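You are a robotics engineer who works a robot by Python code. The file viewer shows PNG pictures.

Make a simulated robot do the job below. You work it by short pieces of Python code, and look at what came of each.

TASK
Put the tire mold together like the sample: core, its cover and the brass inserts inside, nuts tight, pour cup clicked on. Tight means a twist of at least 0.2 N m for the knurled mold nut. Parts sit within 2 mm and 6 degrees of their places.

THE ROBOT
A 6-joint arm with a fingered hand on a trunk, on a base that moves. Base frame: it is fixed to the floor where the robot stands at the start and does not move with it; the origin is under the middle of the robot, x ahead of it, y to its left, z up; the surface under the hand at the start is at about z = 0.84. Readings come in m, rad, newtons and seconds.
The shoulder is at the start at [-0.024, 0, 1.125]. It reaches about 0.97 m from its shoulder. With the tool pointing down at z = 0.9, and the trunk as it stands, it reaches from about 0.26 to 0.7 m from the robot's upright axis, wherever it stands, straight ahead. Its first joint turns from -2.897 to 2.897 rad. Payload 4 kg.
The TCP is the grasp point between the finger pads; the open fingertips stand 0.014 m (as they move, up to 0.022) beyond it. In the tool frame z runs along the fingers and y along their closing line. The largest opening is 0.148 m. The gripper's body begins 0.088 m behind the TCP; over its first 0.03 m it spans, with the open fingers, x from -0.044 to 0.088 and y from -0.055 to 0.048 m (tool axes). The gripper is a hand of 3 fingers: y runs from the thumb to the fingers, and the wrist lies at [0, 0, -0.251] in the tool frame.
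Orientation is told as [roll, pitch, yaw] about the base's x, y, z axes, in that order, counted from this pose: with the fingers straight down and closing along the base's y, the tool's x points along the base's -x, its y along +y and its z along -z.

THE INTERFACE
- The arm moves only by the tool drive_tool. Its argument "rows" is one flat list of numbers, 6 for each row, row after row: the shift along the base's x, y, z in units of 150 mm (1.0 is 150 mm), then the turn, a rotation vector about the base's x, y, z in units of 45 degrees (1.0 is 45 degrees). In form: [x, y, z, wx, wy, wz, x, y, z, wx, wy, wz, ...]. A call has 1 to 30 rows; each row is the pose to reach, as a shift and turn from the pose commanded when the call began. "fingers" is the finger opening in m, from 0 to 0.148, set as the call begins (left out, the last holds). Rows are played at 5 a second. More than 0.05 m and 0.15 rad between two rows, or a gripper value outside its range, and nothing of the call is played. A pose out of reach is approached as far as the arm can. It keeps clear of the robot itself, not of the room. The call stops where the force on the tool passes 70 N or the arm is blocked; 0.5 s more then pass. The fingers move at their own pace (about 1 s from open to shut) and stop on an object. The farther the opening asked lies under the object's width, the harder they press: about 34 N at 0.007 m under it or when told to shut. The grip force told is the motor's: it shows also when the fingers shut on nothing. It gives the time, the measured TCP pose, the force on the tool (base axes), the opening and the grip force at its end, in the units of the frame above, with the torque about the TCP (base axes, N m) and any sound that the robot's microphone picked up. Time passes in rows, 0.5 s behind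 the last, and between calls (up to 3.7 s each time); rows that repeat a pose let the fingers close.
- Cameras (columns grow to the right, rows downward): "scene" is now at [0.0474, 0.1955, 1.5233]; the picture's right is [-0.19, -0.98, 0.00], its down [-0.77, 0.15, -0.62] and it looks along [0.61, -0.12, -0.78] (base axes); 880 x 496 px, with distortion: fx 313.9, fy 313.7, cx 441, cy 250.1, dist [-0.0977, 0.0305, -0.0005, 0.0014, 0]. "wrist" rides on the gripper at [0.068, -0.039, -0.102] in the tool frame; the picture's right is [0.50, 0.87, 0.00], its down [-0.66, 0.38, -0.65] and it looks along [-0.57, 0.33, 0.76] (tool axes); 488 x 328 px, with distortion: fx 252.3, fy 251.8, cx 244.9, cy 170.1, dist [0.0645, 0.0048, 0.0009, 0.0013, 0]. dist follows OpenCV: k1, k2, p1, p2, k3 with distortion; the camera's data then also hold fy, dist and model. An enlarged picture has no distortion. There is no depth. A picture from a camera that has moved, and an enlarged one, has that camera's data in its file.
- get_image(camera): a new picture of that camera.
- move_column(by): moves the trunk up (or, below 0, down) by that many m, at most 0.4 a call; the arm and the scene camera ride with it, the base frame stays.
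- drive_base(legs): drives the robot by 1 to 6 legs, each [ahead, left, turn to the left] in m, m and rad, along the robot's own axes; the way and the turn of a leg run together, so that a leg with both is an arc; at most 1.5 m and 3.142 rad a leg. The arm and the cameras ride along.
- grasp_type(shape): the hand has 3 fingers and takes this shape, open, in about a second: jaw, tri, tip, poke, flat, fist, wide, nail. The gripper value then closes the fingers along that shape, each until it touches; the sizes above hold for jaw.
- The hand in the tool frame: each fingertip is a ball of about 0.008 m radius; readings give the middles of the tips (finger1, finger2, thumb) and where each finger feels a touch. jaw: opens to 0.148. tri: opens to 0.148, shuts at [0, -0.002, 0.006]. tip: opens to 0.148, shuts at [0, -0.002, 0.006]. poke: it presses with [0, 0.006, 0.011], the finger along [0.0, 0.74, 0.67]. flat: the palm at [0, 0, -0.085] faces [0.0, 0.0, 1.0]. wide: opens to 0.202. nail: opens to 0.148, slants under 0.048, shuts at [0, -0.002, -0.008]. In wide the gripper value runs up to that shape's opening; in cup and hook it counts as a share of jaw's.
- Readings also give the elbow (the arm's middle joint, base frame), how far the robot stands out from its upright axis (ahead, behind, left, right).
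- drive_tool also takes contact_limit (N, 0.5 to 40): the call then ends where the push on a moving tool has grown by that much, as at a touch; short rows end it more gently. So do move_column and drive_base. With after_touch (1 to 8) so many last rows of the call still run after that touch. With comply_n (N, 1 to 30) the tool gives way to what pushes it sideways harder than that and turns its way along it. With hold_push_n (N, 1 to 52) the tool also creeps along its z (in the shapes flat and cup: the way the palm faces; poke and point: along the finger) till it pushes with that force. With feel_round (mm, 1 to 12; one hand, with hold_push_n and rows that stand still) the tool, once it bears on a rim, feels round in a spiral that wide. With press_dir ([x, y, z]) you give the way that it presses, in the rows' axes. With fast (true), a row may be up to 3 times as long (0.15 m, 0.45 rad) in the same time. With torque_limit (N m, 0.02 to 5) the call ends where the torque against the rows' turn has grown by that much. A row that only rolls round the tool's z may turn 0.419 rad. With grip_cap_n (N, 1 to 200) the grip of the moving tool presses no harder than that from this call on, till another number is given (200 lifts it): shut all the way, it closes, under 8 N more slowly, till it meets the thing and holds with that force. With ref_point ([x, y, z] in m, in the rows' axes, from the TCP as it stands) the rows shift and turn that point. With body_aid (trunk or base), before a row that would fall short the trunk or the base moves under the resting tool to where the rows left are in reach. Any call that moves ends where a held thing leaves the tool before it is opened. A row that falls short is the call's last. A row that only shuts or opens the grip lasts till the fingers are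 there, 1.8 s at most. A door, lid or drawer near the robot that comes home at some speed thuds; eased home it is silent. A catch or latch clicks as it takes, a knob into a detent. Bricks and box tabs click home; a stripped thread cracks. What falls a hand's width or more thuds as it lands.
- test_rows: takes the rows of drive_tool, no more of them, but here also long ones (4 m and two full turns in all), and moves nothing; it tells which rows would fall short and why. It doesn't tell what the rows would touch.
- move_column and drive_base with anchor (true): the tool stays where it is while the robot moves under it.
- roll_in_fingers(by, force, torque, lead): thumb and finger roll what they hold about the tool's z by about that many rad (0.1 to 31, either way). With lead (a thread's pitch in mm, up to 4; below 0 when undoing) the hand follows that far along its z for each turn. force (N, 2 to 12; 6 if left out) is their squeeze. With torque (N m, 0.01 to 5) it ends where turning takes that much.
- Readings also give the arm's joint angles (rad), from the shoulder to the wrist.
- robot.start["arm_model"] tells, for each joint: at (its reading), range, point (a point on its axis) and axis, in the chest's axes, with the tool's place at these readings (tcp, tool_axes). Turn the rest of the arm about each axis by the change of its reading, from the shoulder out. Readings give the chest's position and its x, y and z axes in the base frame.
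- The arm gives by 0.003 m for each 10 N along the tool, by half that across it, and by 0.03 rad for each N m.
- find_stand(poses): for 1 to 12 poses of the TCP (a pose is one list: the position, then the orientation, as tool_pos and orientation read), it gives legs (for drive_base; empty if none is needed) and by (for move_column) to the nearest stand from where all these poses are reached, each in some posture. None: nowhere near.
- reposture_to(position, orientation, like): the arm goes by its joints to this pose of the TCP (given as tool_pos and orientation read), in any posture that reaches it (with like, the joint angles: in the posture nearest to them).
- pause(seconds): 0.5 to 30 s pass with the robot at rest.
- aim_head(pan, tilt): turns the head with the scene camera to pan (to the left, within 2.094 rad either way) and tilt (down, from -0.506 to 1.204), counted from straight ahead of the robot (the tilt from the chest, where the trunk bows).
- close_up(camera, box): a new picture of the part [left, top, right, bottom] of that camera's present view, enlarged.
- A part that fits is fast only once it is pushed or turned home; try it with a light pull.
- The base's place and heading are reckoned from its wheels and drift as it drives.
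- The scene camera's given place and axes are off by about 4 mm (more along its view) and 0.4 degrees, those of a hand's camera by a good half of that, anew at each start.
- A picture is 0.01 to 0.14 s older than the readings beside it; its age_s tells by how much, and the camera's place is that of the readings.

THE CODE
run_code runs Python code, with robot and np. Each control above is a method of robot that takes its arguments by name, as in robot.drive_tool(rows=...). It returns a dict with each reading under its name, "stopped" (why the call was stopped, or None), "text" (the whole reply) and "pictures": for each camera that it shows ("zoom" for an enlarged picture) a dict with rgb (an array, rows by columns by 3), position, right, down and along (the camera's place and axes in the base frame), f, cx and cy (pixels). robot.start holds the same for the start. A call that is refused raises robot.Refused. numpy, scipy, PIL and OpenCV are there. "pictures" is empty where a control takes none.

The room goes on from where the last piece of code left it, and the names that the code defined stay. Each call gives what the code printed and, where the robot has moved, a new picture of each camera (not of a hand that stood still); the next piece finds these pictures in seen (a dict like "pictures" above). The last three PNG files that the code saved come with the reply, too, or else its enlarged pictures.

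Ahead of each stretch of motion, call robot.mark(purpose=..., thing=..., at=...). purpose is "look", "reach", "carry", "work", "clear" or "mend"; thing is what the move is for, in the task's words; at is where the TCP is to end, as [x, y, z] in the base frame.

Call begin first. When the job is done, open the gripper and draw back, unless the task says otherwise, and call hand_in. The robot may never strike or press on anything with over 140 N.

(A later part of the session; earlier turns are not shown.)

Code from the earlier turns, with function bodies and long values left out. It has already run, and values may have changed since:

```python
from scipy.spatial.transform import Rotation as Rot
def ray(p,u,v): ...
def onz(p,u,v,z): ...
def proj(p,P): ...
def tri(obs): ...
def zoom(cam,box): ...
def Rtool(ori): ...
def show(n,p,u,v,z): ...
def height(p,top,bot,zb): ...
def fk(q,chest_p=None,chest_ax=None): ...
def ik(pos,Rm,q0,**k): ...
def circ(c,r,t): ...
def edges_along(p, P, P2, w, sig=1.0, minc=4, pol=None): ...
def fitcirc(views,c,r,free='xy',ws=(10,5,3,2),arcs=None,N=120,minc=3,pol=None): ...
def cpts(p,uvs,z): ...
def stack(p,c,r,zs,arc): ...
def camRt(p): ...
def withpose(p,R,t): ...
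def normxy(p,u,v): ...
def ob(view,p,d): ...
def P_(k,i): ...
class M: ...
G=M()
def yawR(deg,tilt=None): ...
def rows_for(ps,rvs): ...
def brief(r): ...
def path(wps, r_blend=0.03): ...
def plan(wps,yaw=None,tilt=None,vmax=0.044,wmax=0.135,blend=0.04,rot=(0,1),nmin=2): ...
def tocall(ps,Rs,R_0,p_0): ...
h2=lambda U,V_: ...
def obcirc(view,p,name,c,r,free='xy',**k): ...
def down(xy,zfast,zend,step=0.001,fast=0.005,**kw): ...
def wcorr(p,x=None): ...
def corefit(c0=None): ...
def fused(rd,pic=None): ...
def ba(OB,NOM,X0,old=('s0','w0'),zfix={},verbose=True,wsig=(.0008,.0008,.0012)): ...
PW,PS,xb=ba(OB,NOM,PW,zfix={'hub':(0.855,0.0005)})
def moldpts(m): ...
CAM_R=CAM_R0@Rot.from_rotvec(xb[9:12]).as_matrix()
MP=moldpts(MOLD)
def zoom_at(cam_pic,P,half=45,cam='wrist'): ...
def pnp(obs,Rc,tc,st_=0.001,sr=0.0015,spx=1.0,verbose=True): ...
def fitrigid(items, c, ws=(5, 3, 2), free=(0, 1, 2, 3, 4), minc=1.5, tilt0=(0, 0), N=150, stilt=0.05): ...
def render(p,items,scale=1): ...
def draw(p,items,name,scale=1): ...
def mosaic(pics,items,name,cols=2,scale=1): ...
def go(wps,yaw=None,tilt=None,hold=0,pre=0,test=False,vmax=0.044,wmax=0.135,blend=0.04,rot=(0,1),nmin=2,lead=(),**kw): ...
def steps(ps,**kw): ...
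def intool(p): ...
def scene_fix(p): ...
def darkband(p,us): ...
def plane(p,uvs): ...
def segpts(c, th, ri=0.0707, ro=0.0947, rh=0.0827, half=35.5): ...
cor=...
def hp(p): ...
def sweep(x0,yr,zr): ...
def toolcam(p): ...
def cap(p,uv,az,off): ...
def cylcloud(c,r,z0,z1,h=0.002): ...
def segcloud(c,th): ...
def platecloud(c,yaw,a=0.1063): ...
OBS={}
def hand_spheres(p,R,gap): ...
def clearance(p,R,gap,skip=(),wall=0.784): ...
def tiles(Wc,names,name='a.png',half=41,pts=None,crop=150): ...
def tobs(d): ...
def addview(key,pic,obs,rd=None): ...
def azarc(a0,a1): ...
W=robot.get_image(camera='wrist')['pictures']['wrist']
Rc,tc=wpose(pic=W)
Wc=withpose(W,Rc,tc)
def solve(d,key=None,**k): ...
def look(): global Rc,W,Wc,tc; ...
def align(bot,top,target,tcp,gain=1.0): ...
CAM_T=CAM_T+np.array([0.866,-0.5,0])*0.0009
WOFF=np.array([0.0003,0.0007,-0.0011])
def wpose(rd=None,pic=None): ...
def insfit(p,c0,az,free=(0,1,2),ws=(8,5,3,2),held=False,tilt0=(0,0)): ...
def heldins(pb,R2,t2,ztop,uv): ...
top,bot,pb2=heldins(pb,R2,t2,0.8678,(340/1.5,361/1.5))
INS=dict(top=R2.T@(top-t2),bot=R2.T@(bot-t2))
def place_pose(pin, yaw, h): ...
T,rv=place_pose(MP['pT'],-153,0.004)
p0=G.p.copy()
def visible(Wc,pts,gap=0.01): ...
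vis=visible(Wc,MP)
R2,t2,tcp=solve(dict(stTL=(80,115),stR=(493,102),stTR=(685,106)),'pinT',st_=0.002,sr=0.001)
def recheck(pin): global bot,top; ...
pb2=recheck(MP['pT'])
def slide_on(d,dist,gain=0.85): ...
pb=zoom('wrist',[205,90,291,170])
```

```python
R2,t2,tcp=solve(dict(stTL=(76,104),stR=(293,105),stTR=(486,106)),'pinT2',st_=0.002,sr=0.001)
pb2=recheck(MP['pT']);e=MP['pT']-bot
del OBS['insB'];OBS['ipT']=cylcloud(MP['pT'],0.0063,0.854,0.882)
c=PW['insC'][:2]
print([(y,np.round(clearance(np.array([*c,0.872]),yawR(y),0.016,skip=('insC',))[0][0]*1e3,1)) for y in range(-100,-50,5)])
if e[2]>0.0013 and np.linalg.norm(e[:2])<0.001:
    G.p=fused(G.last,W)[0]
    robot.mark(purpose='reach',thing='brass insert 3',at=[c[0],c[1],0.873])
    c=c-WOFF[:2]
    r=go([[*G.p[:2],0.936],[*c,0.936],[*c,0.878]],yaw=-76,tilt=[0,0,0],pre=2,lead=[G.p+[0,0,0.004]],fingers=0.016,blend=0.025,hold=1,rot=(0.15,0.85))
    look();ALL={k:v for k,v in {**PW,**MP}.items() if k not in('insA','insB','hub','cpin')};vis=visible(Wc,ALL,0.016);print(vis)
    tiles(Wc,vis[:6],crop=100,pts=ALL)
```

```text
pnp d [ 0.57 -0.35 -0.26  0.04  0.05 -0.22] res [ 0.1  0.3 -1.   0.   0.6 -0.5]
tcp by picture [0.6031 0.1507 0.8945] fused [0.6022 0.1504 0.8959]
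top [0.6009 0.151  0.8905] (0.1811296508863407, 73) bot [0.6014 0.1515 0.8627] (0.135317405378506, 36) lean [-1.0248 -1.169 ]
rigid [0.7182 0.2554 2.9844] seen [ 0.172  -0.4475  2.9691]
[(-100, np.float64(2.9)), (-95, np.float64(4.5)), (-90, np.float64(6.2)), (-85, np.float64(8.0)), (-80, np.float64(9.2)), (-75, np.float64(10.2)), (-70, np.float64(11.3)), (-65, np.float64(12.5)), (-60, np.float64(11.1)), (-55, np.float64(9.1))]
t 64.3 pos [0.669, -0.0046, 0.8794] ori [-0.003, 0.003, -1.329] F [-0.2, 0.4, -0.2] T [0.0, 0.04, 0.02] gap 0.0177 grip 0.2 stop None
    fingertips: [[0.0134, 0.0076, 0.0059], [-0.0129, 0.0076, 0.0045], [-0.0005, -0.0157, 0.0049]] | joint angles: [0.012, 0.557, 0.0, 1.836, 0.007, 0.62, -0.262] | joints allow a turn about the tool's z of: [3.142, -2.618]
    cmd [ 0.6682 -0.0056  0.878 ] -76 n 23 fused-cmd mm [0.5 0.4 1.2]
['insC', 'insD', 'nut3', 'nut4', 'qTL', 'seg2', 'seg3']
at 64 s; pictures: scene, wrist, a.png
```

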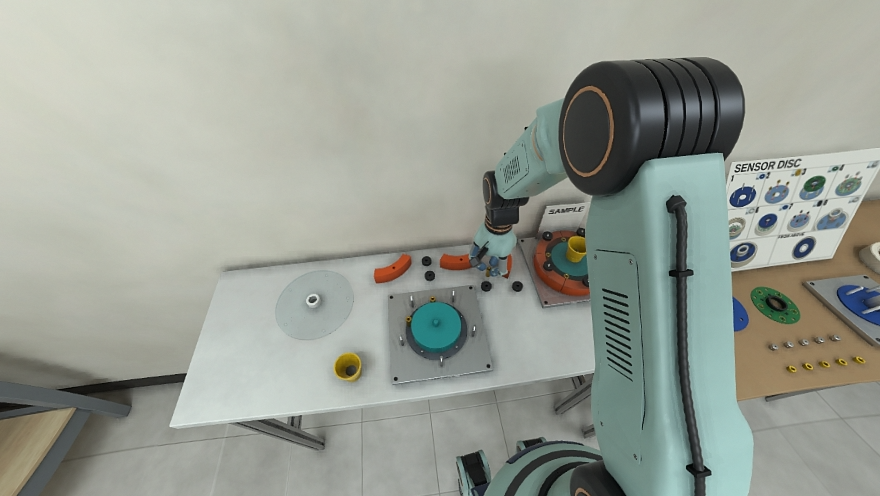

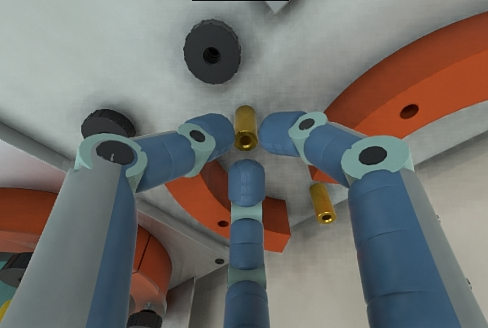

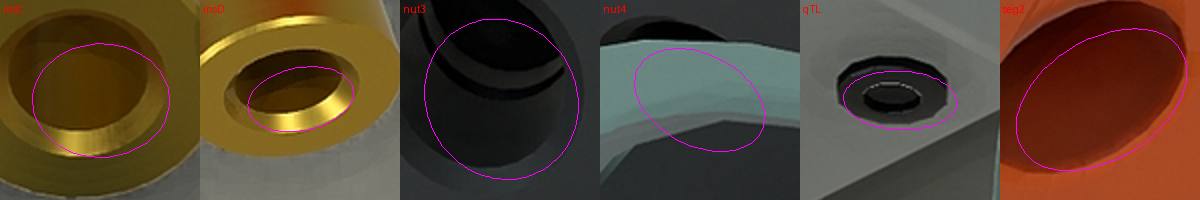

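```python
R2,t2,tcp=solve(dict(insC=(79,82),insD=(292,90),qTL=(892,97),seg2=(1086,86)),'insC',st_=0.002,sr=0.001,spx=3)
z,uv,X=tobs(dict(insC=(79,82)))[0];c=onz(withpose(z,R2,t2),*uv,0.8678);rel=c-tcp;print('insert rel tcp',rel*1e3)
GC=np.array([0.0,-0.0008,0])  # where the fingers centre a thin part, tool frame
d=rel-yawR(G.yaw)@GC+[0,0,0.0039];print(d)
assert -0.008<d[2]<-0.003 and np.linalg.norm(d[:2])<0.003
p0=G.p.copy()
r=steps([p0+d*0.5,p0+d])
r=steps([G.p]*3,fingers=0.0,grip_cap_n=6)
look();tiles(Wc,['insC','insD','qTL','seg2','seg3'],crop=100,pts=ALL)
pb=zoom('wrist',[205,100,291,170]);draw(pb,[],'b.png',1)
```

```text
pnp d [ 1.1   0.05  0.08 -0.01  0.07 -0.07] res [ 1.7  2.3 -1.6  0.3 -1.2 -0.9  0.2 -1.7]
tcp by picture [ 0.6701 -0.005   0.8786] fused [ 0.6687 -0.0057  0.8796]
insert rel tcp [ -1.98     0.1819 -10.7787]
[-0.0012  0.0004 -0.0069]
t 65.1 pos [0.668, -0.0066, 0.8718] ori [-0.003, 0.003, -1.329] F [0.0, 0.2, -0.2] T [0.0, -0.02, -0.01] gap 0.0177 grip 0.0 stop None
    fingertips: [[0.0134, 0.0076, 0.0059], [-0.0129, 0.0076, 0.0045], [-0.0005, -0.0157, 0.0049]] | joint angles: [0.012, 0.569, 0.0, 1.841, 0.007, 0.6, -0.262] | joints allow a turn about the tool's z of: [3.142, -2.618]
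    cmd [ 0.667  -0.0052  0.8711] -76 fused-cmd mm [ 0.9 -1.   0.7]
t 66.2 pos [0.668, -0.0066, 0.8719] ori [-0.003, 0.003, -1.329] F [0.2, -0.1, 0.6] T [0.01, 0.05, -0.01] gap 0.0115 grip 6.0 stop None
    mean force: [0.19, 0.11, -0.1] | fingertips: [[0.0101, 0.0062, 0.0043], [-0.0103, 0.0058, 0.005], [0.0001, -0.0124, 0.0047]] | touch: [[0.006, 0.0024, 0.0044], [-0.0059, 0.0024, 0.0051], [0.0, -0.0048, 0.005]] | joint angles: [0.012, 0.569, 0.0, 1.841, 0.007, 0.6, -0.262] | joints allow a turn about the tool's z of: [3.142, -2.618]
    cmd [ 0.667  -0.0052  0.8711] -76 fused-cmd mm [ 0.9 -1.   0.8]
at 66 s; pictures: scene, wrist, a.png, b.png
```

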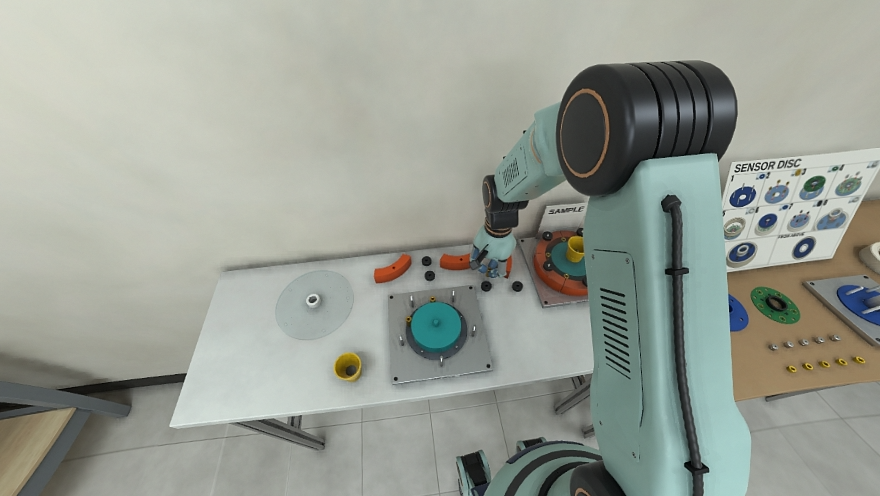

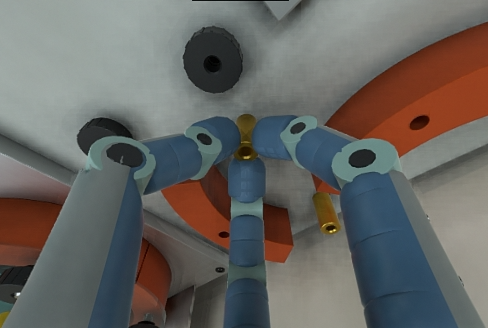

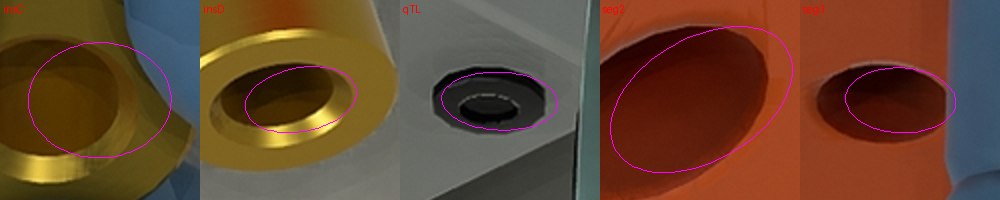

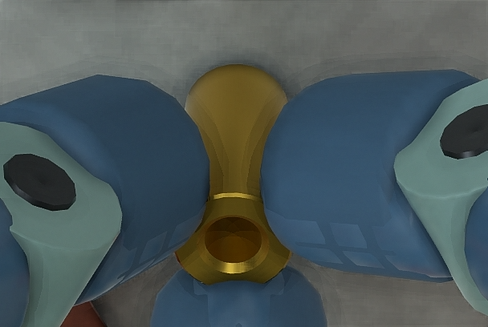

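```python
R2,t2,tcp=solve(dict(insD=(282,104),qTL=(489,108),seg2=(674,107),seg3=(883,103)),'insC2',st_=0.002,sr=0.001,spx=3)
top,bot,pb2=heldins(pb,R2,t2,0.8678,(233,240));print('top below tcp',(tcp[2]-0.8678)*1e3)
INS=dict(top=R2.T@(top-t2),bot=R2.T@(bot-t2))
T,rv=place_pose(MP['pR'],15,0.004);print(T,rv)
print(clearance(T-[0,0,.006],yawR(15,rv),0.015,skip=('cover','insC')))
assert np.linalg.norm(rv)<0.08
G.p=fused(G.last,W)[0];p0=G.p.copy()
robot.mark(purpose='carry',thing='brass insert 3',at=list(map(float,T-[0,0,0.006])))
r=go([[*G.p[:2],0.945],[*T[:2],0.945],T],yaw=15,tilt=rv,lead=[p0+[0,0,0.003]],vmax=0.03,wmax=0.148,blend=0.02,hold=1,rot=(0.12,0.95))
look();vis=[k for k in visible(Wc,MP) if k[0]=='s'];print(vis)
tiles(Wc,vis[:6],crop=100)
pb=zoom('wrist',[205,90,291,170]);draw(withpose(pb,Rc,tc),[('circ',[*MP['pR'][:2],0.854],0.0026)],'b.png',1)
```

```text
pnp d [ 0.57  0.78 -0.13  0.12  0.05 -0.01] res [ 0.7  0.1 -0.7 -1.7 -0.   0.1  0.1  1. ]
tcp by picture [ 0.6685 -0.0051  0.8708] fused [ 0.6677 -0.0066  0.872 ]
top [ 0.6677 -0.0059  0.8678] (0.17887510277215504, 73) bot [ 0.6676 -0.0053  0.84  ] (0.10010307116969731, 36) lean [ 0.2532 -1.3675]
top below tcp 2.9928794761167055
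[0.5539 0.0938 0.9016] [ 0.0025 -0.0214  0.    ]
[(0.014614373801885908, 'studs'), (0.028729281220784192, 'plate')]
t 70.5 pos [0.5534, 0.0952, 0.9016] ori [-0.003, -0.021, 0.257] F [-0.4, 0.2, 0.0] T [-0.01, -0.01, 0.05] gap 0.0114 grip 6.1 stop None
    fingertips: [[0.0112, 0.006, 0.0055], [-0.0108, 0.0051, 0.0054], [0.0001, -0.0124, 0.0047]] | touch: [[0.0066, 0.0029, 0.0058], [-0.0063, 0.0021, 0.0055], [0.0005, -0.0068, 0.004]] | joint angles: [-0.253, 0.332, 0.0, 2.222, -0.087, 0.44, -1.503] | joints allow a turn about the tool's z of: [4.538, -1.396]
    cmd [0.5539 0.0938 0.9016] 15 n 20 fused-cmd mm [-1.1  1.5 -0.7]
['stTL', 'stR', 'stTR', 'sTL', 'sTR']
at 71 s; pictures: scene, wrist, a.png, b.png
```

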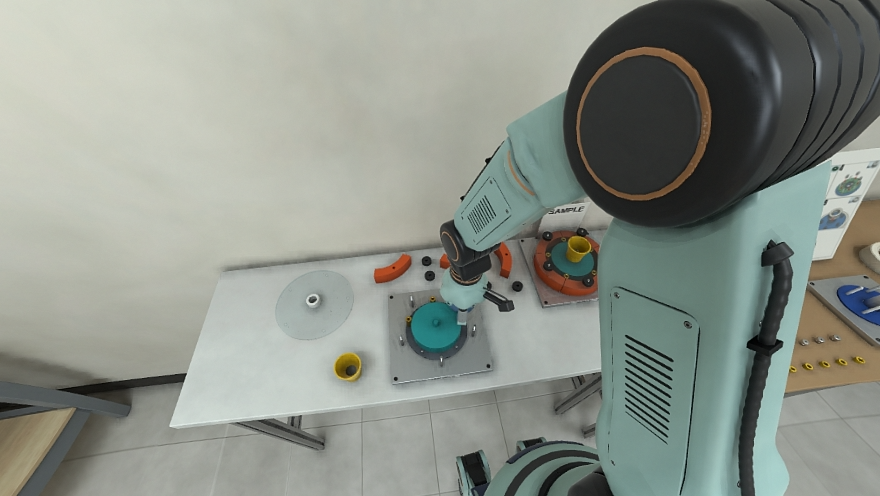

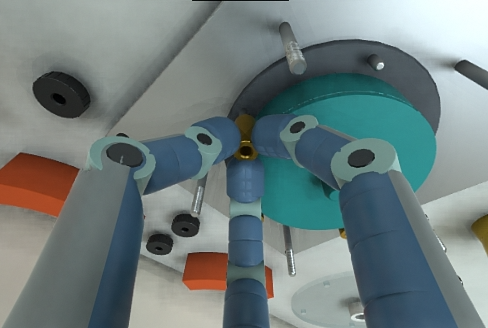

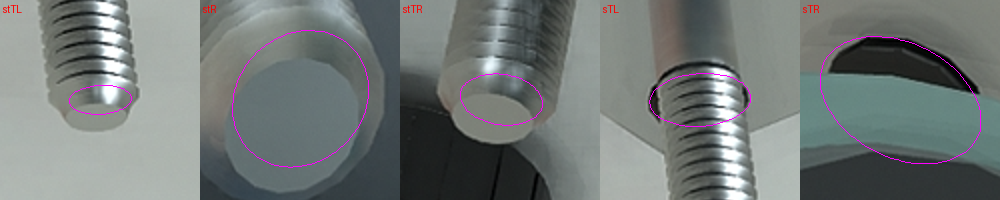

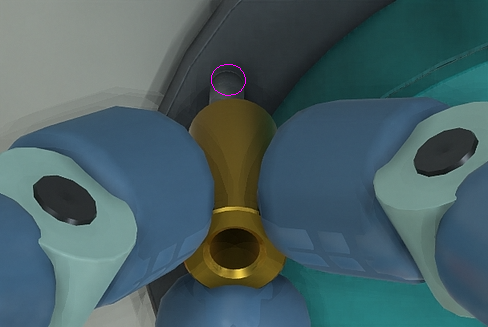

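```python
R2,t2,tcp=solve(dict(stTL=(95,118),stR=(292,126),stTR=(494,120)),'pinR',st_=0.002,sr=0.001)
for k in INS: INS[k]=INS[k]*(1+0.0006/abs((R2@INS[k])[2]))
pb2=recheck(MP['pR']);e=MP['pR']-bot
assert np.linalg.norm(e[:2])<0.003 and e[2]<-0.001
r=slide_on(e,tcp[2]-0.8948)
look();tiles(Wc,['stTL','stR','stTR'],crop=100)
pb=zoom('wrist',[205,90,291,170])
```

```text
pnp d [-0.52 -0.09 -0.89 -0.15  0.08  0.13] res [ 0.5 -0.5  0.   0.1 -0.5  0.1]
tcp by picture [0.5529 0.0956 0.8989] fused [0.5531 0.095  0.9009]
top [0.554  0.095  0.8954] (0.13723224400644807, 73) bot [0.5546 0.0948 0.8676] (0.10163194976738646, 36) lean [-1.1283  0.3171]
rigid [ 1.0625 -1.4133 -1.8735] seen [ 0.5598 -1.1928 -1.8816]
t 72.9 pos [0.5544, 0.0927, 0.8958] ori [-0.003, -0.021, 0.257] F [0.4, -0.3, 0.9] T [-0.04, 0.01, 0.01] gap 0.0107 grip 6.8 stop None
    fingertips: [[0.0111, 0.0044, 0.0066], [-0.0112, 0.0054, 0.0044], [0.0001, -0.0124, 0.0047]] | touch: [[0.0076, 0.0026, 0.007], [-0.0059, 0.0038, 0.0056], [-0.0001, -0.0059, 0.0046]] | joint angles: [-0.248, 0.346, 0.0, 2.22, -0.089, 0.426, -1.506] | joints allow a turn about the tool's z of: [4.538, -1.396]
    cmd [0.5544 0.0927 0.8953] 15 fused-cmd mm [-0.2  0.5  0.1]
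at 73 s; pictures: scene, wrist, a.png
```

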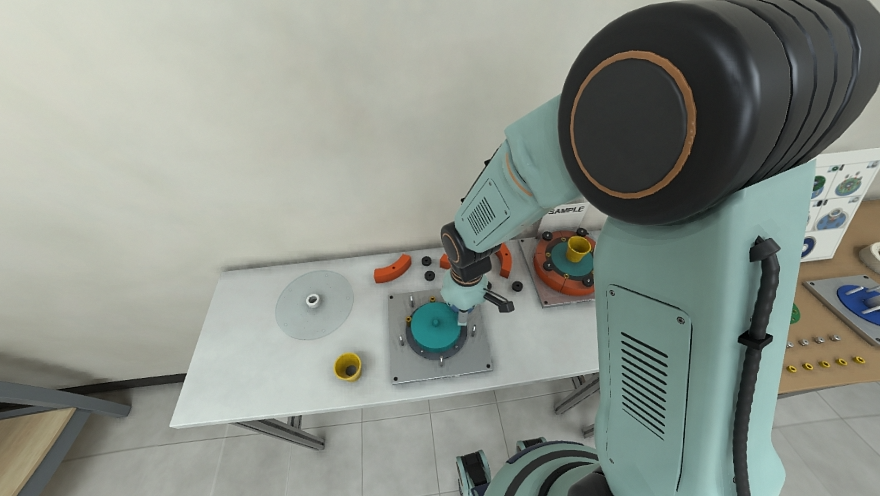

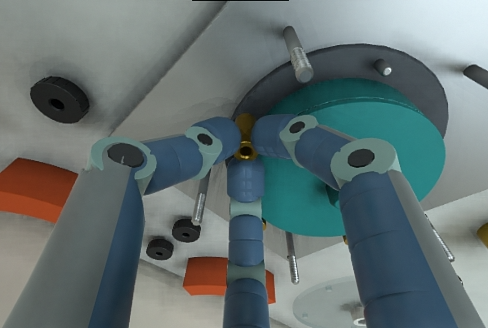

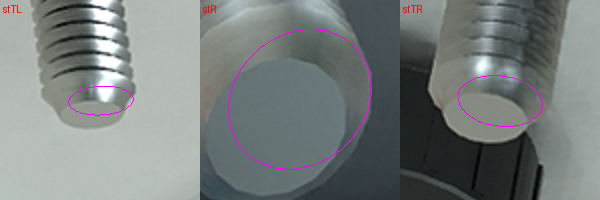

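```python
R2,t2,tcp=solve(dict(stTL=(92,115),stR=(276,128),stTR=(485,119)),'pinR2',st_=0.002,sr=0.001)
pb2=recheck(MP['pR']);e=MP['pR']-bot
del OBS['insC'];OBS['ipR']=cylcloud(MP['pR'],0.0063,0.854,0.882)
def grip_pose(c,yaw,tv,below=0.0034):
    R=yawR(yaw,tv);return np.array([c[0],c[1],0.8678])-R@(GC+[0,0,below])
tv=np.radians(11.5)*np.array([-0.0515,-1,0]);c=PW['insD']
for y in (18,22,27,32,36): print(y,clearance(grip_pose(c,y,tv),yawR(y,tv),0.016,skip=('insD',)))
T=grip_pose(c,27,tv)-WOFF+[0,0,0.008];print(T)
G.p=fused(G.last,W)[0]
wp=[[*G.p[:2],0.938],[*T[:2],0.938],T]
ps,Rs,_,_=plan(wp,27,tv,blend=0.025,rot=(0.15,0.65))
print([(round(b[0][0]*1e3),b[0][1]) for b in (clearance(p,R,0.016,skip=('insD','ipR','cover')) for p,R in zip(ps,Rs))])
go(wp,yaw=27,tilt=tv,blend=0.025,rot=(0.15,0.65),test=True)
```

```text
pnp d [-0.87  0.12 -0.65 -0.05  0.03 -0.21] res [-0.6 -0.1  0.2 -0.1  0.3  0.2]
tcp by picture [0.5536 0.0941 0.8935] fused [0.5542 0.0933 0.8952]
top [0.5548 0.0935 0.8899] (0.15098169888802238, 73) bot [0.5547 0.093  0.8621] (0.09436725424270452, 36) lean [0.2772 1.0924]
rigid [0.323  0.1322 3.6143] seen [0.462  0.6301 3.6061]
18 [(0.0008282599269111672, 'wall'), (0.0015139425841369705, 'seg2')]
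22 [(0.0027999257112701643, 'seg2'), (0.003447589359200764, 'wall')]
27 [(0.004769070062168829, 'seg2'), (0.0055457582903850645, 'seg3')]
32 [(0.003634542223365355, 'wall'), (0.007010982847368674, 'seg2')]
36 [(0.0011059423547211782, 'wall'), (0.008932789095777185, 'seg2')]
[ 0.7497 -0.0119  0.8802]
[(16, 'studs'), (25, 'studs'), (21, 'studs'), (38, 'studs'), (57, 'seg2'), (52, 'seg2'), (28, 'wall'), (7, 'wall'), (7, 'wall'), (7, 'wall')]
10 every row is in reach
fingertips at the last pose, as now bent (base frame): [[0.739, -0.012, 0.872], [0.757, -0.001, 0.876], [0.756, -0.022, 0.876]]
at 73 s; pictures: scene, wrist
```

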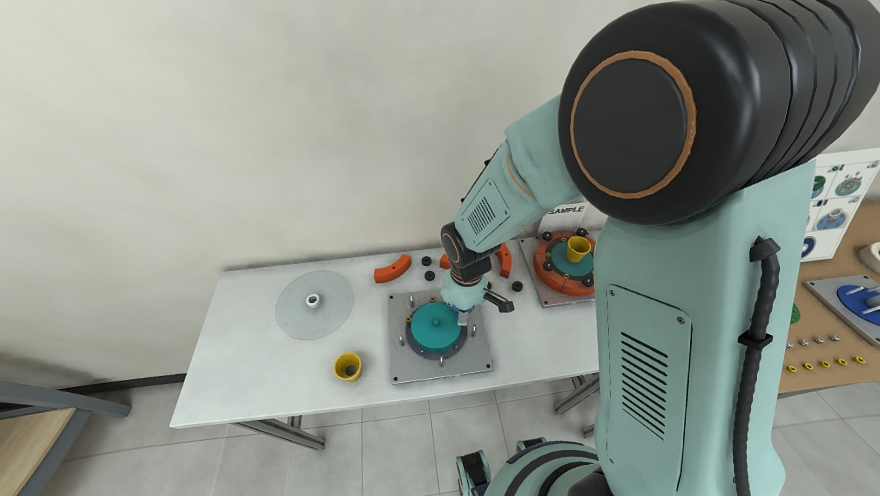

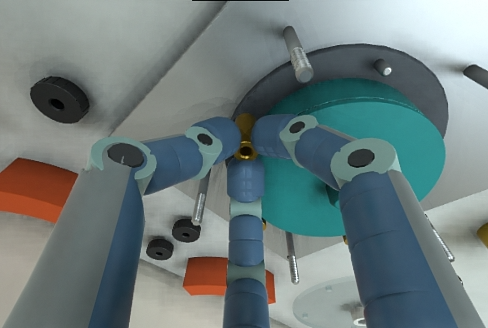

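```python
robot.mark(purpose='reach',thing='brass insert 4',at=list(map(float,T-[0,0,0.008])))
wp=[[*G.p[:2],0.938],[T[0]-0.014,T[1],0.938],T]
r=go(wp,yaw=27,tilt=tv,pre=2,lead=[G.p+[0,0,0.004]],fingers=0.016,vmax=0.032,blend=0.025,rot=(0.15,0.65),hold=1)
look();ALL={k:v for k,v in {**PW,**MP}.items() if k not in('insA','insB','insC','hub','cpin')};vis=visible(Wc,ALL,0.016);print(vis)
tiles(Wc,vis[:6],crop=100,pts=ALL)
```

```text
t 77.1 pos [0.7508, -0.0103, 0.8798] ori [-0.097, -0.171, 0.478] F [-0.2, 1.1, -0.3] T [-0.01, 0.02, -0.03] gap 0.0145 grip 0.0 stop None
    fingertips: [[0.0134, 0.0081, 0.0064], [-0.014, 0.008, 0.0064], [-0.0005, -0.0158, 0.0063]] | joint angles: [0.016, 0.623, 0.0, 1.712, -0.007, 0.476, -2.051] | joints allow a turn about the tool's z of: [5.061, -0.873]
    cmd [ 0.7497 -0.0119  0.8802] 27 n 17 fused-cmd mm [ 0.7  1.2 -0.5]
['insD']
at 77 s; pictures: scene, wrist, a.png
```

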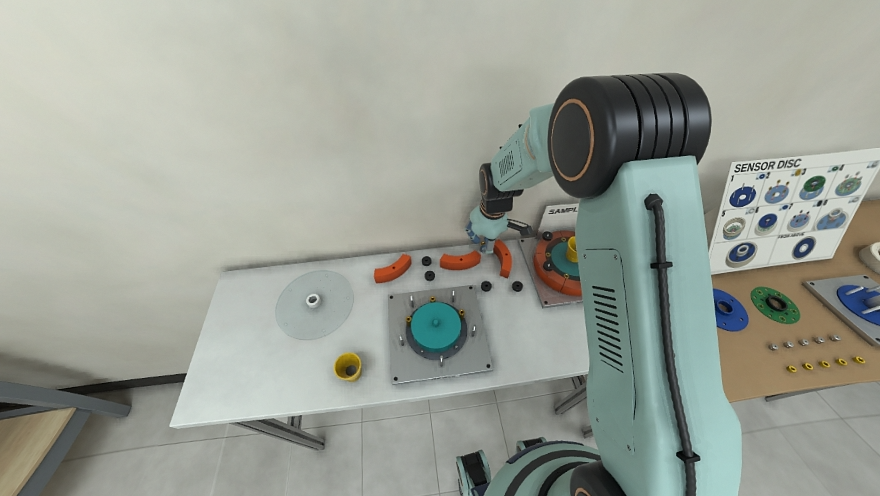

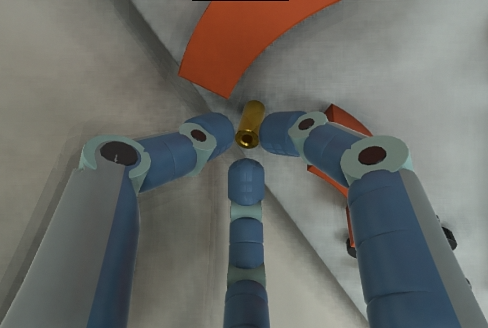

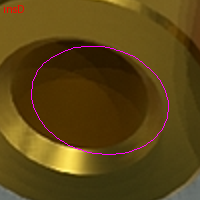

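```python
COR={}
for k,(p,uv) in cor.items():
    for j,(u,v) in enumerate(uv): COR[f'se{k[-1]}_{j}']=onz(p,u,v,0.872)
ALL.update(COR);vis=visible(Wc,ALL,0.014);print(vis)
tiles(Wc,vis[:6],crop=100,pts=ALL)
```

```text
['insD', 'se3_2', 'se3_3']
at 77 s; pictures: a.png
```

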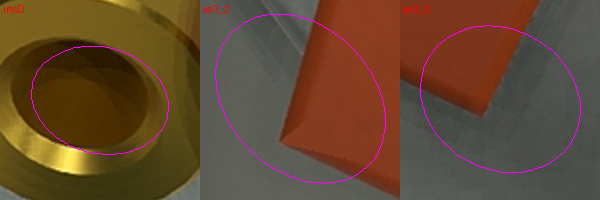

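```python
R2,t2,tcp=solve(dict(insD=(78,103),se3_2=(279,142),se3_3=(483,117)),None,st_=0.0007,sr=0.001,spx=7)
z,uv,X=tobs(dict(insD=(78,103)))[0];c=onz(withpose(z,R2,t2),*uv,0.8678)
d=grip_pose(c,27,tv)-tcp;print(d)
assert -0.010<d[2]<-0.005 and np.linalg.norm(d[:2])<0.004
p0=G.p.copy()
r=steps([p0+d*[0.8,0.8,0.4],p0+d*[1,1,0.8],p0+d])
r=steps([G.p]*3,fingers=0.0,grip_cap_n=5)
look()
pb=zoom('wrist',[205,95,291,170]);draw(pb,[],'b.png',1.5)
```

```text
pnp d [-0.87 -0.2  -0.29 -0.    0.21 -0.01] res [  3.1   6.4   2.4 -10.3  -0.3   1.2]
tcp by picture [ 0.7498 -0.0102  0.8784] fused [ 0.7504 -0.0107  0.8798]
[ 0.     -0.0018 -0.0073]
t 78.0 pos [0.7494, -0.0121, 0.8729] ori [-0.097, -0.169, 0.478] F [0.6, 0.2, 0.7] T [0.01, 0.04, -0.01] gap 0.0145 grip 0.0 stop None
    fingertips: [[0.0134, 0.0081, 0.0064], [-0.014, 0.008, 0.0064], [-0.0005, -0.0158, 0.0063]] | joint angles: [0.019, 0.635, 0.0, 1.716, -0.005, 0.461, -2.054] | joints allow a turn about the tool's z of: [5.061, -0.873]
    cmd [ 0.7497 -0.0138  0.8728] 27 fused-cmd mm [-0.6  1.4 -0.3]
t 79.2 pos [0.7493, -0.0122, 0.873] ori [-0.097, -0.171, 0.478] F [-0.5, 0.4, -0.5] T [-0.01, -0.02, -0.02] gap 0.0068 grip 5.1 stop None
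    mean force: [0.09, -0.08, 0.34] | fingertips: [[0.0114, 0.0066, 0.0052], [-0.0111, 0.0067, 0.0059], [0.0004, -0.0109, 0.006]] | touch: [[0.0049, 0.0037, 0.0063], [-0.0059, 0.0029, 0.0058], [-0.0014, -0.0054, 0.0061]] | joint angles: [0.019, 0.635, 0.0, 1.716, -0.005, 0.461, -2.054] | joints allow a turn about the tool's z of: [5.061, -0.873]
    cmd [ 0.7497 -0.0138  0.8728] 27 fused-cmd mm [-0.7  1.4 -0.2]
at 79 s; pictures: scene, wrist, b.png
```

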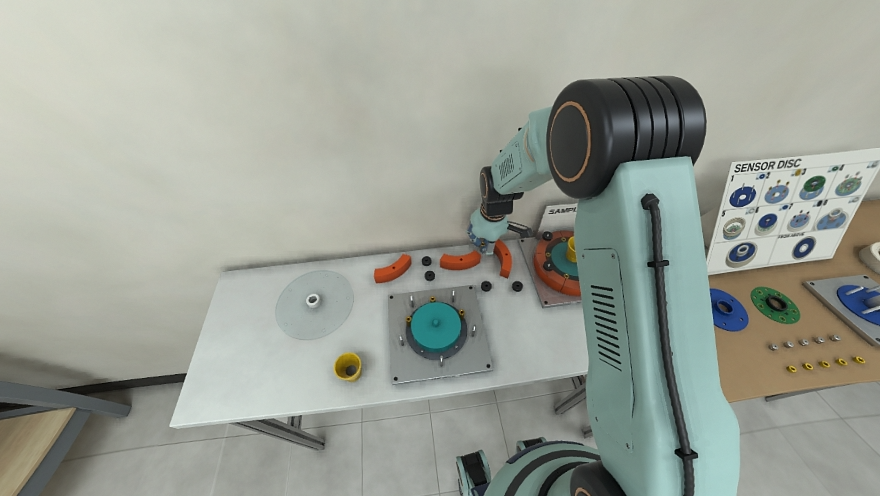

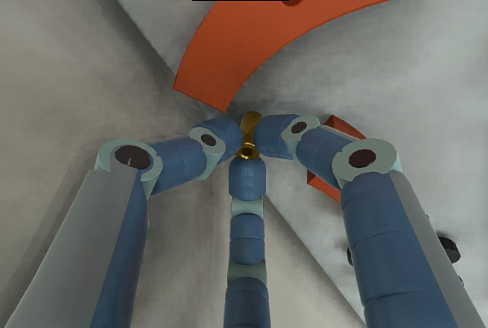

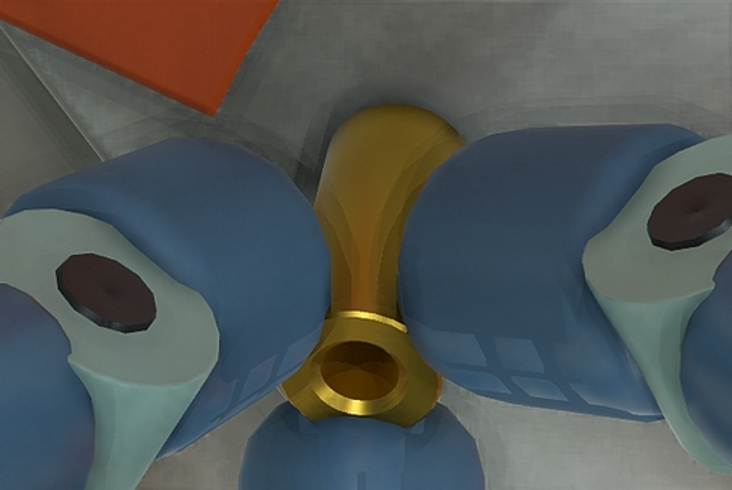

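```python
R2,t2=Rc,tc;tcp=t2-R2@CAM_R.T@CAM_T
top,bot,pb2=heldins(pb,R2,t2,0.868,(360/1.5,372/1.5))
def heldins(pb,R2,t2,ztop,uv,uvb=None):
    pb2=withpose(pb,R2,t2);c=onz(pb2,*uv,ztop-0.0009);cb=np.r_[c[:2],ztop-0.0274] if uvb is None else onz(pb2,*uvb,ztop-0.0274)
    bo=fitcirc(pb2,c,0.003,'xy',ws=(4,3,2),arcs=[azarc(70,290)]);bt=fitcirc(pb2,cb,0.00625,'xy',arcs=[azarc(-55,55)],ws=(10,6,4,2))
    top=bo[0][:3]+[0,0,.0009];bot=bt[0][:3]-[0,0,.0004];print('top',top,bo[1:],'bot',bot,bt[1:],'lean',(top-bot)[:2]/0.0278*57.3)
    return top,bot,pb2
top,bot,pb2=heldins(pb,R2,t2,0.868,(360/1.5,372/1.5),(395/1.5,166/1.5))
INS=dict(top=R2.T@(top-t2),bot=R2.T@(bot-t2));print('top in tool',CAM_T+CAM_R@INS['top'])
T,rv=place_pose(MP['pFL'],-9,0.006);print(T,rv,np.degrees(np.linalg.norm(rv)))
print(clearance(T-[0,0,.008],yawR(-9,rv),0.015,skip=('cover','insD')))
assert np.linalg.norm(rv)<0.22
G.p=fused(G.last,W)[0];p0=G.p.copy()
robot.mark(purpose='carry',thing='brass insert 4',at=list(map(float,T-[0,0,0.008])))
r=go([[G.p[0]-0.006,G.p[1],0.95],[*T[:2],0.95],T],yaw=-9,tilt=rv,lead=[p0+[0,0,0.003]],vmax=0.032,blend=0.025,hold=1,rot=(0.3,0.9))
look();vis=[k for k in visible(Wc,MP) if k[0]=='s'];print(vis)
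tiles(Wc,vis[:6],crop=100)
pb=zoom('wrist',[205,90,291,170]);draw(withpose(pb,Rc,tc),[('circ',[*MP['pFL'][:2],0.854],0.0026),('circ',tc+Rc@INS['bot'],0.00625)],'b.png',1.5)
```

```text
top [ 0.7511 -0.0115  0.868 ] (0.24689647300535483, 73) bot [ 0.7514 -0.0123  0.8402] (0.0711778713327505, 36) lean [-0.6461  1.6917]
top [ 0.7511 -0.0115  0.868 ] (0.24689647300535483, 73) bot [ 0.7514 -0.0123  0.8402] (0.07230368208764384, 36) lean [-0.6462  1.6912]
top in tool [-0.0011 -0.0002  0.0037]
[0.4881 0.1938 0.904 ] [-0.0915 -0.1627  0.    ] 10.69168628199436
[(0.012242492480290114, 'studs'), (0.026316556937558945, 'plate')]
t 83.5 pos [0.4869, 0.1939, 0.9075] ori [-0.066, -0.176, -0.156] F [-2.2, 1.9, 9.1] T [0.0, 0.0, 0.0] gap 0.0088 grip 5.0 stop None
    fingertips: [[0.0103, 0.0052, 0.005], [-0.0114, 0.0059, 0.006], [-0.0001, -0.0093, 0.0047]] | touch: [[0.0049, 0.0049, 0.0049], [-0.007, 0.0028, 0.0066], [-0.0017, -0.0033, 0.0062]] | joint angles: [-0.675, 0.293, 0.0, 2.337, -0.667, 0.419, -0.127] | joints allow a turn about the tool's z of: [3.142, -2.793]
    cmd [0.4881 0.1938 0.904 ] -9 n 20 fused-cmd mm [-0.7  0.   3.5]
['stTL', 'stL', 'stF', 'sBL', 'sTR']
at 83 s; pictures: scene, wrist, a.png, b.png
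```

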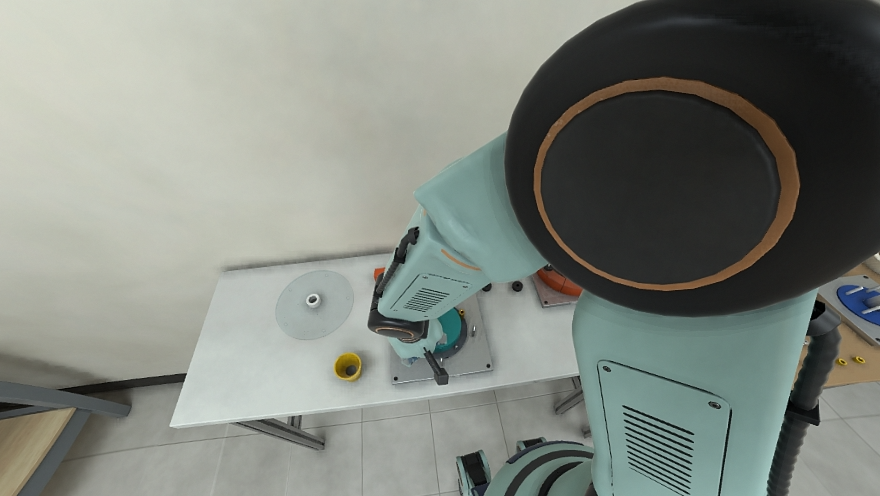

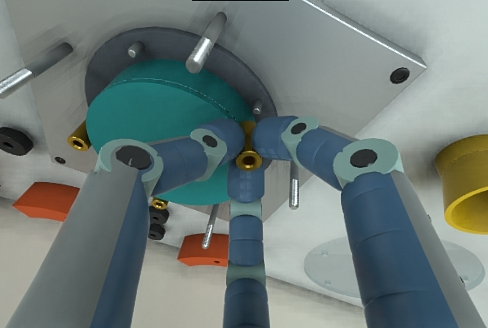

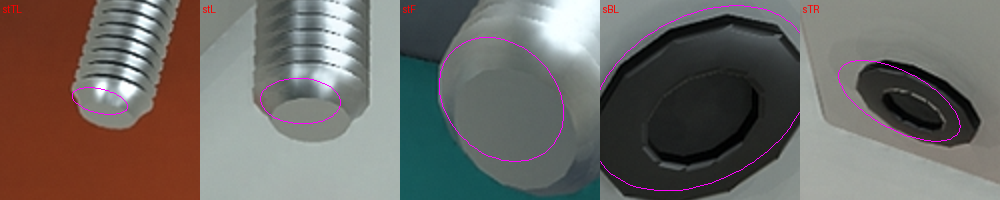

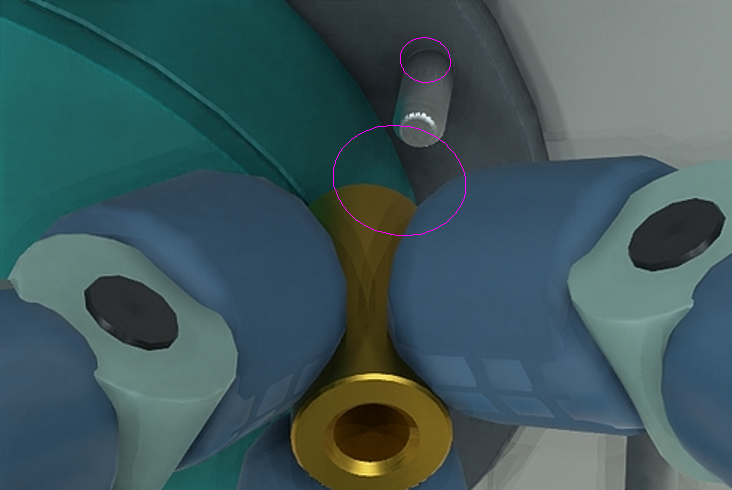

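```python
R2,t2,tcp=solve(dict(stTL=(110,115),stL=(310,120),stF=(520,131),sBL=(703,120),sTR=(914,109)),'pinFL0',st_=0.002,sr=0.001)
pb2=withpose(pb,R2,t2);A=lambda a0,a1:azarc(a0,a1)
Rt=R2@CAM_R.T;ax=-Rt[:,2];t0=np.cross([0,0,1.],ax)[:2]
for zt_ in (0.906,0.908,0.910):
    c0=onz(pb2,372/1.5,437/1.5,zt_)
    x,e,n,ln=fitrigid([(pb2,-0.0009,0.003,A(100,260)),(pb2,0,0.004,A(-60,60)),(pb2,-0.0274,0.00625,A(-45,45)),(pb2,-0.0004,0.00625,A(90,135)+A(225,270))],c0,ws=(10,6,3,2),free=(0,1,3,4),N=200,stilt=1,tilt0=t0,minc=2)
    a_=Rot.from_rotvec([x[3],x[4],0]).apply([0,0,1]);foot=x[:3]-0.0278*a_
    print(zt_,x,e,'foot',foot,'r',np.linalg.norm(foot[:2]-[0.539,0.1549]),'top in tool',Rt.T@(x[:3]-tcp),'axis in tool',Rt.T@a_)
print('hand tilt',t0)
pc=withpose(zoom('wrist',[70,20,290,168]),R2,t2)
mosaic([pb2,pc],[ln,[('circ',[0.539,0.1549,0.8802],0.055)]],'b.png')
```

```text
pnp d [-0.63 -0.73 -0.22 -0.54  0.15 -0.44] res [-0.7 -1.8 -0.5 -1.7  0.   0.5  1.4  0.9 -1.   1.8]
tcp by picture [0.4876 0.1935 0.906 ] fused [0.488  0.1936 0.9074]
0.906 [ 0.4915  0.1954  0.906  -0.1486 -0.0855] 0.11689355979799332 foot [0.4939 0.1913 0.8786] r 0.05797210935475389 top in tool [-0.0034  0.0025  0.0005] axis in tool [-0.0652  0.0672 -0.9956]
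0.908 [ 0.4892  0.1948  0.908  -0.1361 -0.117 ] 0.19052375366733942 foot [0.4925 0.1911 0.8806] r 0.05892471831991252 top in tool [-0.0017  0.0015 -0.0018] axis in tool [-0.0364  0.0497 -0.9981]
0.91 [ 0.4872  0.1943  0.91   -0.1246 -0.1389] 0.4475039421665389 foot [0.491  0.1909 0.8827] r 0.0599557531538252 top in tool [-0.0001  0.0005 -0.0041] axis in tool [-0.0169  0.0349 -0.9992]
hand tilt [-0.0923 -0.1605]
at 83 s; pictures: b.png
```

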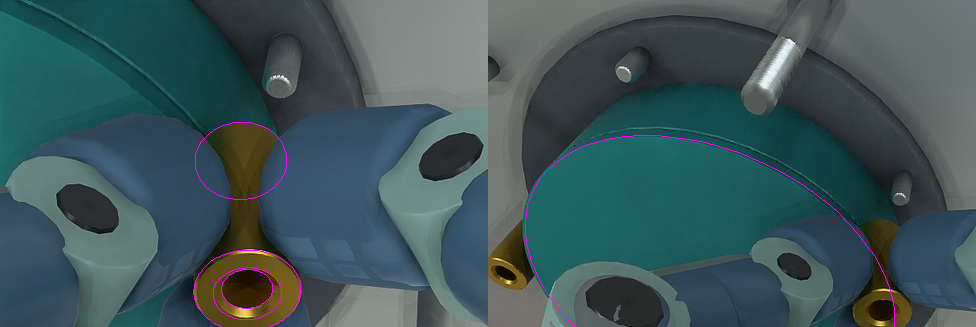

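```python
robot.mark(purpose='mend',thing='brass insert 4',at=[0.503,0.183,0.908])
c=np.array([0.5032,0.1835])
r=go([[G.p[0],G.p[1],0.913],[*c,0.913]],tilt=[0,0,0],vmax=0.012,wmax=0.06,blend=0.004,rot=(0.25,1))
r=down(G.p[:2],0.911,0.904,step=0.0007,fast=0.002,contact_limit=2.0)
look();pb=zoom('wrist',[205,90,291,180]);draw(pb,[],'b.png',1)
```

```text
t 85.1 pos [0.5029, 0.1831, 0.9143] ori [0.004, 0.0, -0.163] F [0.1, -0.2, -0.1] T [-0.03, -0.02, 0.04] gap 0.0078 grip 5.1 stop None
    fingertips: [[0.0101, 0.0074, 0.0062], [-0.0125, 0.0069, 0.0058], [0.0005, -0.0099, 0.0062]] | touch: [[0.0038, 0.0043, 0.0047], [-0.0063, 0.004, 0.0054], [-0.0017, -0.0034, 0.0062]] | joint angles: [-0.515, 0.297, 0.0, 2.246, -0.134, 0.482, -0.78] | joints allow a turn about the tool's z of: [3.665, -2.269]
    cmd [0.5032 0.1835 0.913 ] -9 n 7 fused-cmd mm [-0.   0.2  0.9]
resync z
t 86.6 pos [0.5041, 0.1832, 0.9102] ori [0.004, -0.002, -0.163] F [1.1, -0.6, 0.7] T [-0.02, -0.03, -0.04] gap 0.0078 grip 4.8 stop stopped in row 5: the force on the tool changed by as much as was asked; the commanded pose now lies on the row's line, as far along as the tool got
    fingertips: [[0.0098, 0.0075, 0.0048], [-0.0125, 0.0069, 0.0058], [0.0005, -0.0099, 0.0062]] | touch: [[0.0039, 0.0053, 0.0046], [-0.0069, 0.0044, 0.0057], [-0.0019, -0.0056, 0.0063]] | joint angles: [-0.513, 0.304, 0.0, 2.25, -0.138, 0.473, -0.778] | joints allow a turn about the tool's z of: [3.665, -2.269] | stopped in row 5: the force on the tool changed by as much as was asked; the commanded pose now lies on the row's line, as far along as the tool got
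    cmd [0.5032 0.1835 0.9101] -9 fused-cmd mm [ 0.1 -0.4  0. ]
at 87 s; pictures: scene, wrist, b.png
```

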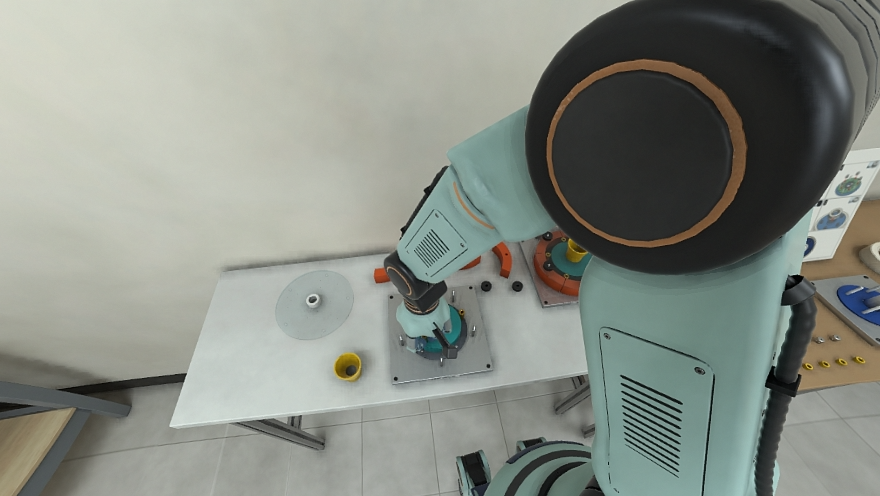

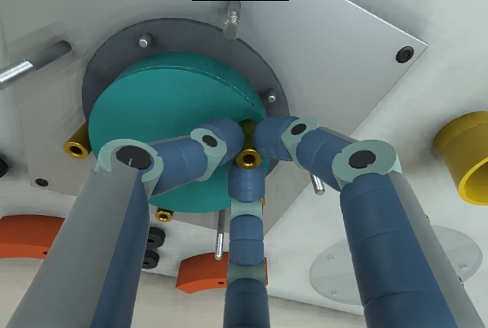

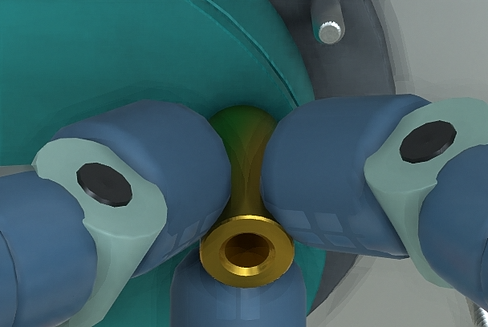

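```python
p0=G.p.copy()
r=steps([p0,p0,p0+[0,0,0.003]],fingers=0.016)
look();tiles(Wc,['stTL','stL','sBL','sTR','pFL','pFR'],crop=100)
pb=zoom('wrist',[205,90,291,180]);draw(pb,[],'b.png',1)
```

```text
t 88.3 pos [0.5039, 0.1825, 0.9124] ori [0.004, -0.002, -0.163] F [-0.7, 0.4, 0.2] T [0.0, 0.01, 0.03] gap 0.0167 grip 0.0 stop None
    fingertips: [[0.0128, 0.0077, 0.0046], [-0.0145, 0.0076, 0.0052], [0.0, -0.0161, 0.0056]] | joint angles: [-0.513, 0.298, 0.0, 2.246, -0.136, 0.482, -0.78] | joints allow a turn about the tool's z of: [3.665, -2.094]
    cmd [0.5032 0.1835 0.9131] -9 fused-cmd mm [ 0.6 -0.6 -0.4]
at 88 s; pictures: scene, wrist, a.png, b.png
```

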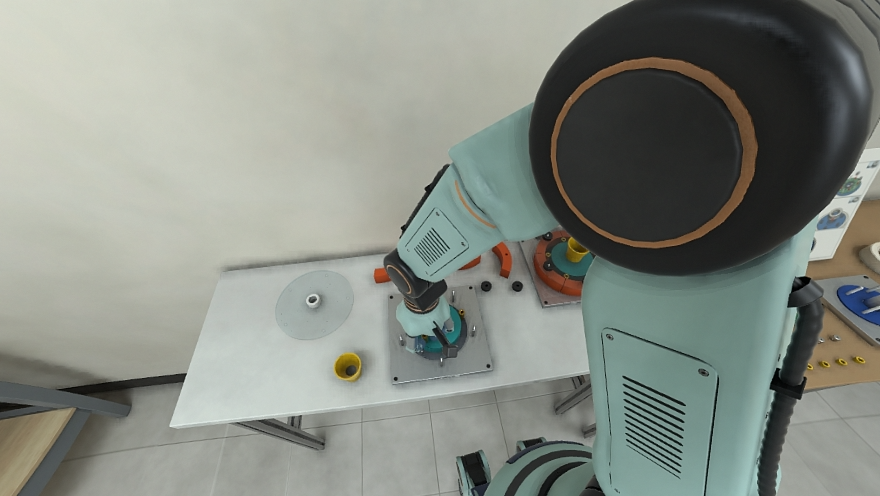

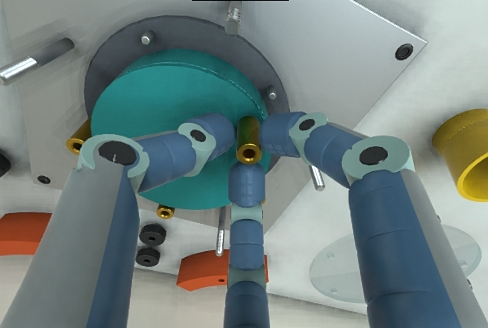

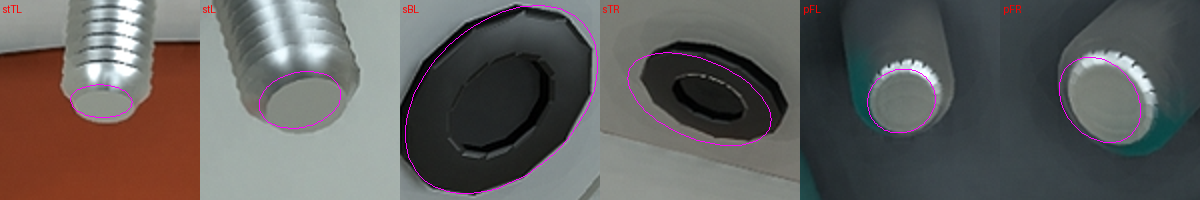

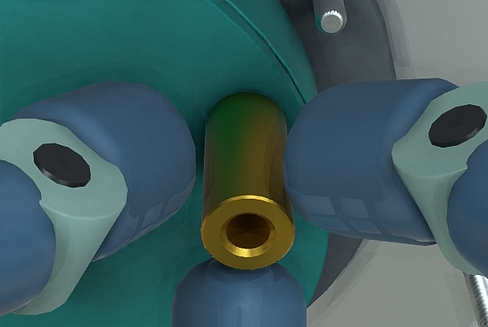

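```python
R2,t2,tcp=solve(dict(stTL=(104,107),stL=(305,105),sBL=(501,107),sTR=(710,96),pFL=(905,101),pFR=(1108,101)),'regr',st_=0.002,sr=0.001)
top,bot,pb2=heldins(pb,R2,t2,0.908,(248,230));rel=top-tcp;print('rel',rel*1e3)
GC=np.array([-0.0004,-0.0006,0])
d=rel-yawR(G.yaw)@GC+[0,0,0.0039];print(d)
assert np.linalg.norm(d)<0.003
if np.linalg.norm(d)>0.0006: r=steps([G.p+d])
r=steps([G.p]*3,fingers=0.0,grip_cap_n=6)
look();tiles(Wc,['stTL','stL','sBL','sTR','pFL','pFR'],crop=100)
pb=zoom('wrist',[205,100,291,170]);draw(pb,[],'b.png',1)
```

```text
pnp d [-0.07 -0.17  0.14 -1.02  0.09  0.27] res [ 0.2 -2.7 -1.  -1.5  1.6 -0.6 -1.9  1.6  0.5  1.5  0.1  1.3]
tcp by picture [0.504  0.1832 0.9118] fused [0.5038 0.1827 0.9128]
top [0.5058 0.1844 0.908 ] (0.2749887232937325, 73) bot [0.5048 0.1841 0.8802] (0.14805948863475193, 36) lean [2.0286 0.7428]
rel [ 1.782   1.2493 -3.7954]
[0.0015 0.0019 0.0001]
t 88.9 pos [0.5053, 0.1859, 0.9136] ori [0.004, -0.002, -0.163] F [0.1, 0.4, 0.0] T [0.0, 0.01, 0.03] gap 0.0165 grip 0.0 stop None
    fingertips: [[0.0128, 0.0077, 0.0046], [-0.0145, 0.0076, 0.0052], [0.0, -0.0161, 0.0056]] | joint angles: [-0.515, 0.3, 0.0, 2.243, -0.136, 0.483, -0.778] | joints allow a turn about the tool's z of: [3.665, -2.269]
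    cmd [0.5047 0.1854 0.9133] -9 fused-cmd mm [-0.  -0.3  0. ]
t 90.0 pos [0.5052, 0.1858, 0.9135] ori [0.004, -0.002, -0.163] F [0.5, -0.2, -0.1] T [-0.01, 0.04, 0.0] gap 0.0086 grip 6.0 stop None
    mean force: [0.0, -0.15, 0.05] | fingertips: [[0.0109, 0.0061, 0.0056], [-0.0107, 0.0068, 0.0051], [-0.0005, -0.0113, 0.0062]] | touch: [[0.0052, 0.004, 0.0056], [-0.0059, 0.0042, 0.0059], [-0.0006, -0.0054, 0.0061]] | joint angles: [-0.515, 0.3, 0.0, 2.243, -0.136, 0.483, -0.778] | joints allow a turn about the tool's z of: [3.665, -2.269]
    cmd [0.5047 0.1854 0.9133] -9 fused-cmd mm [-0.  -0.3 -0. ]
at 90 s; pictures: scene, wrist, a.png, b.png
```

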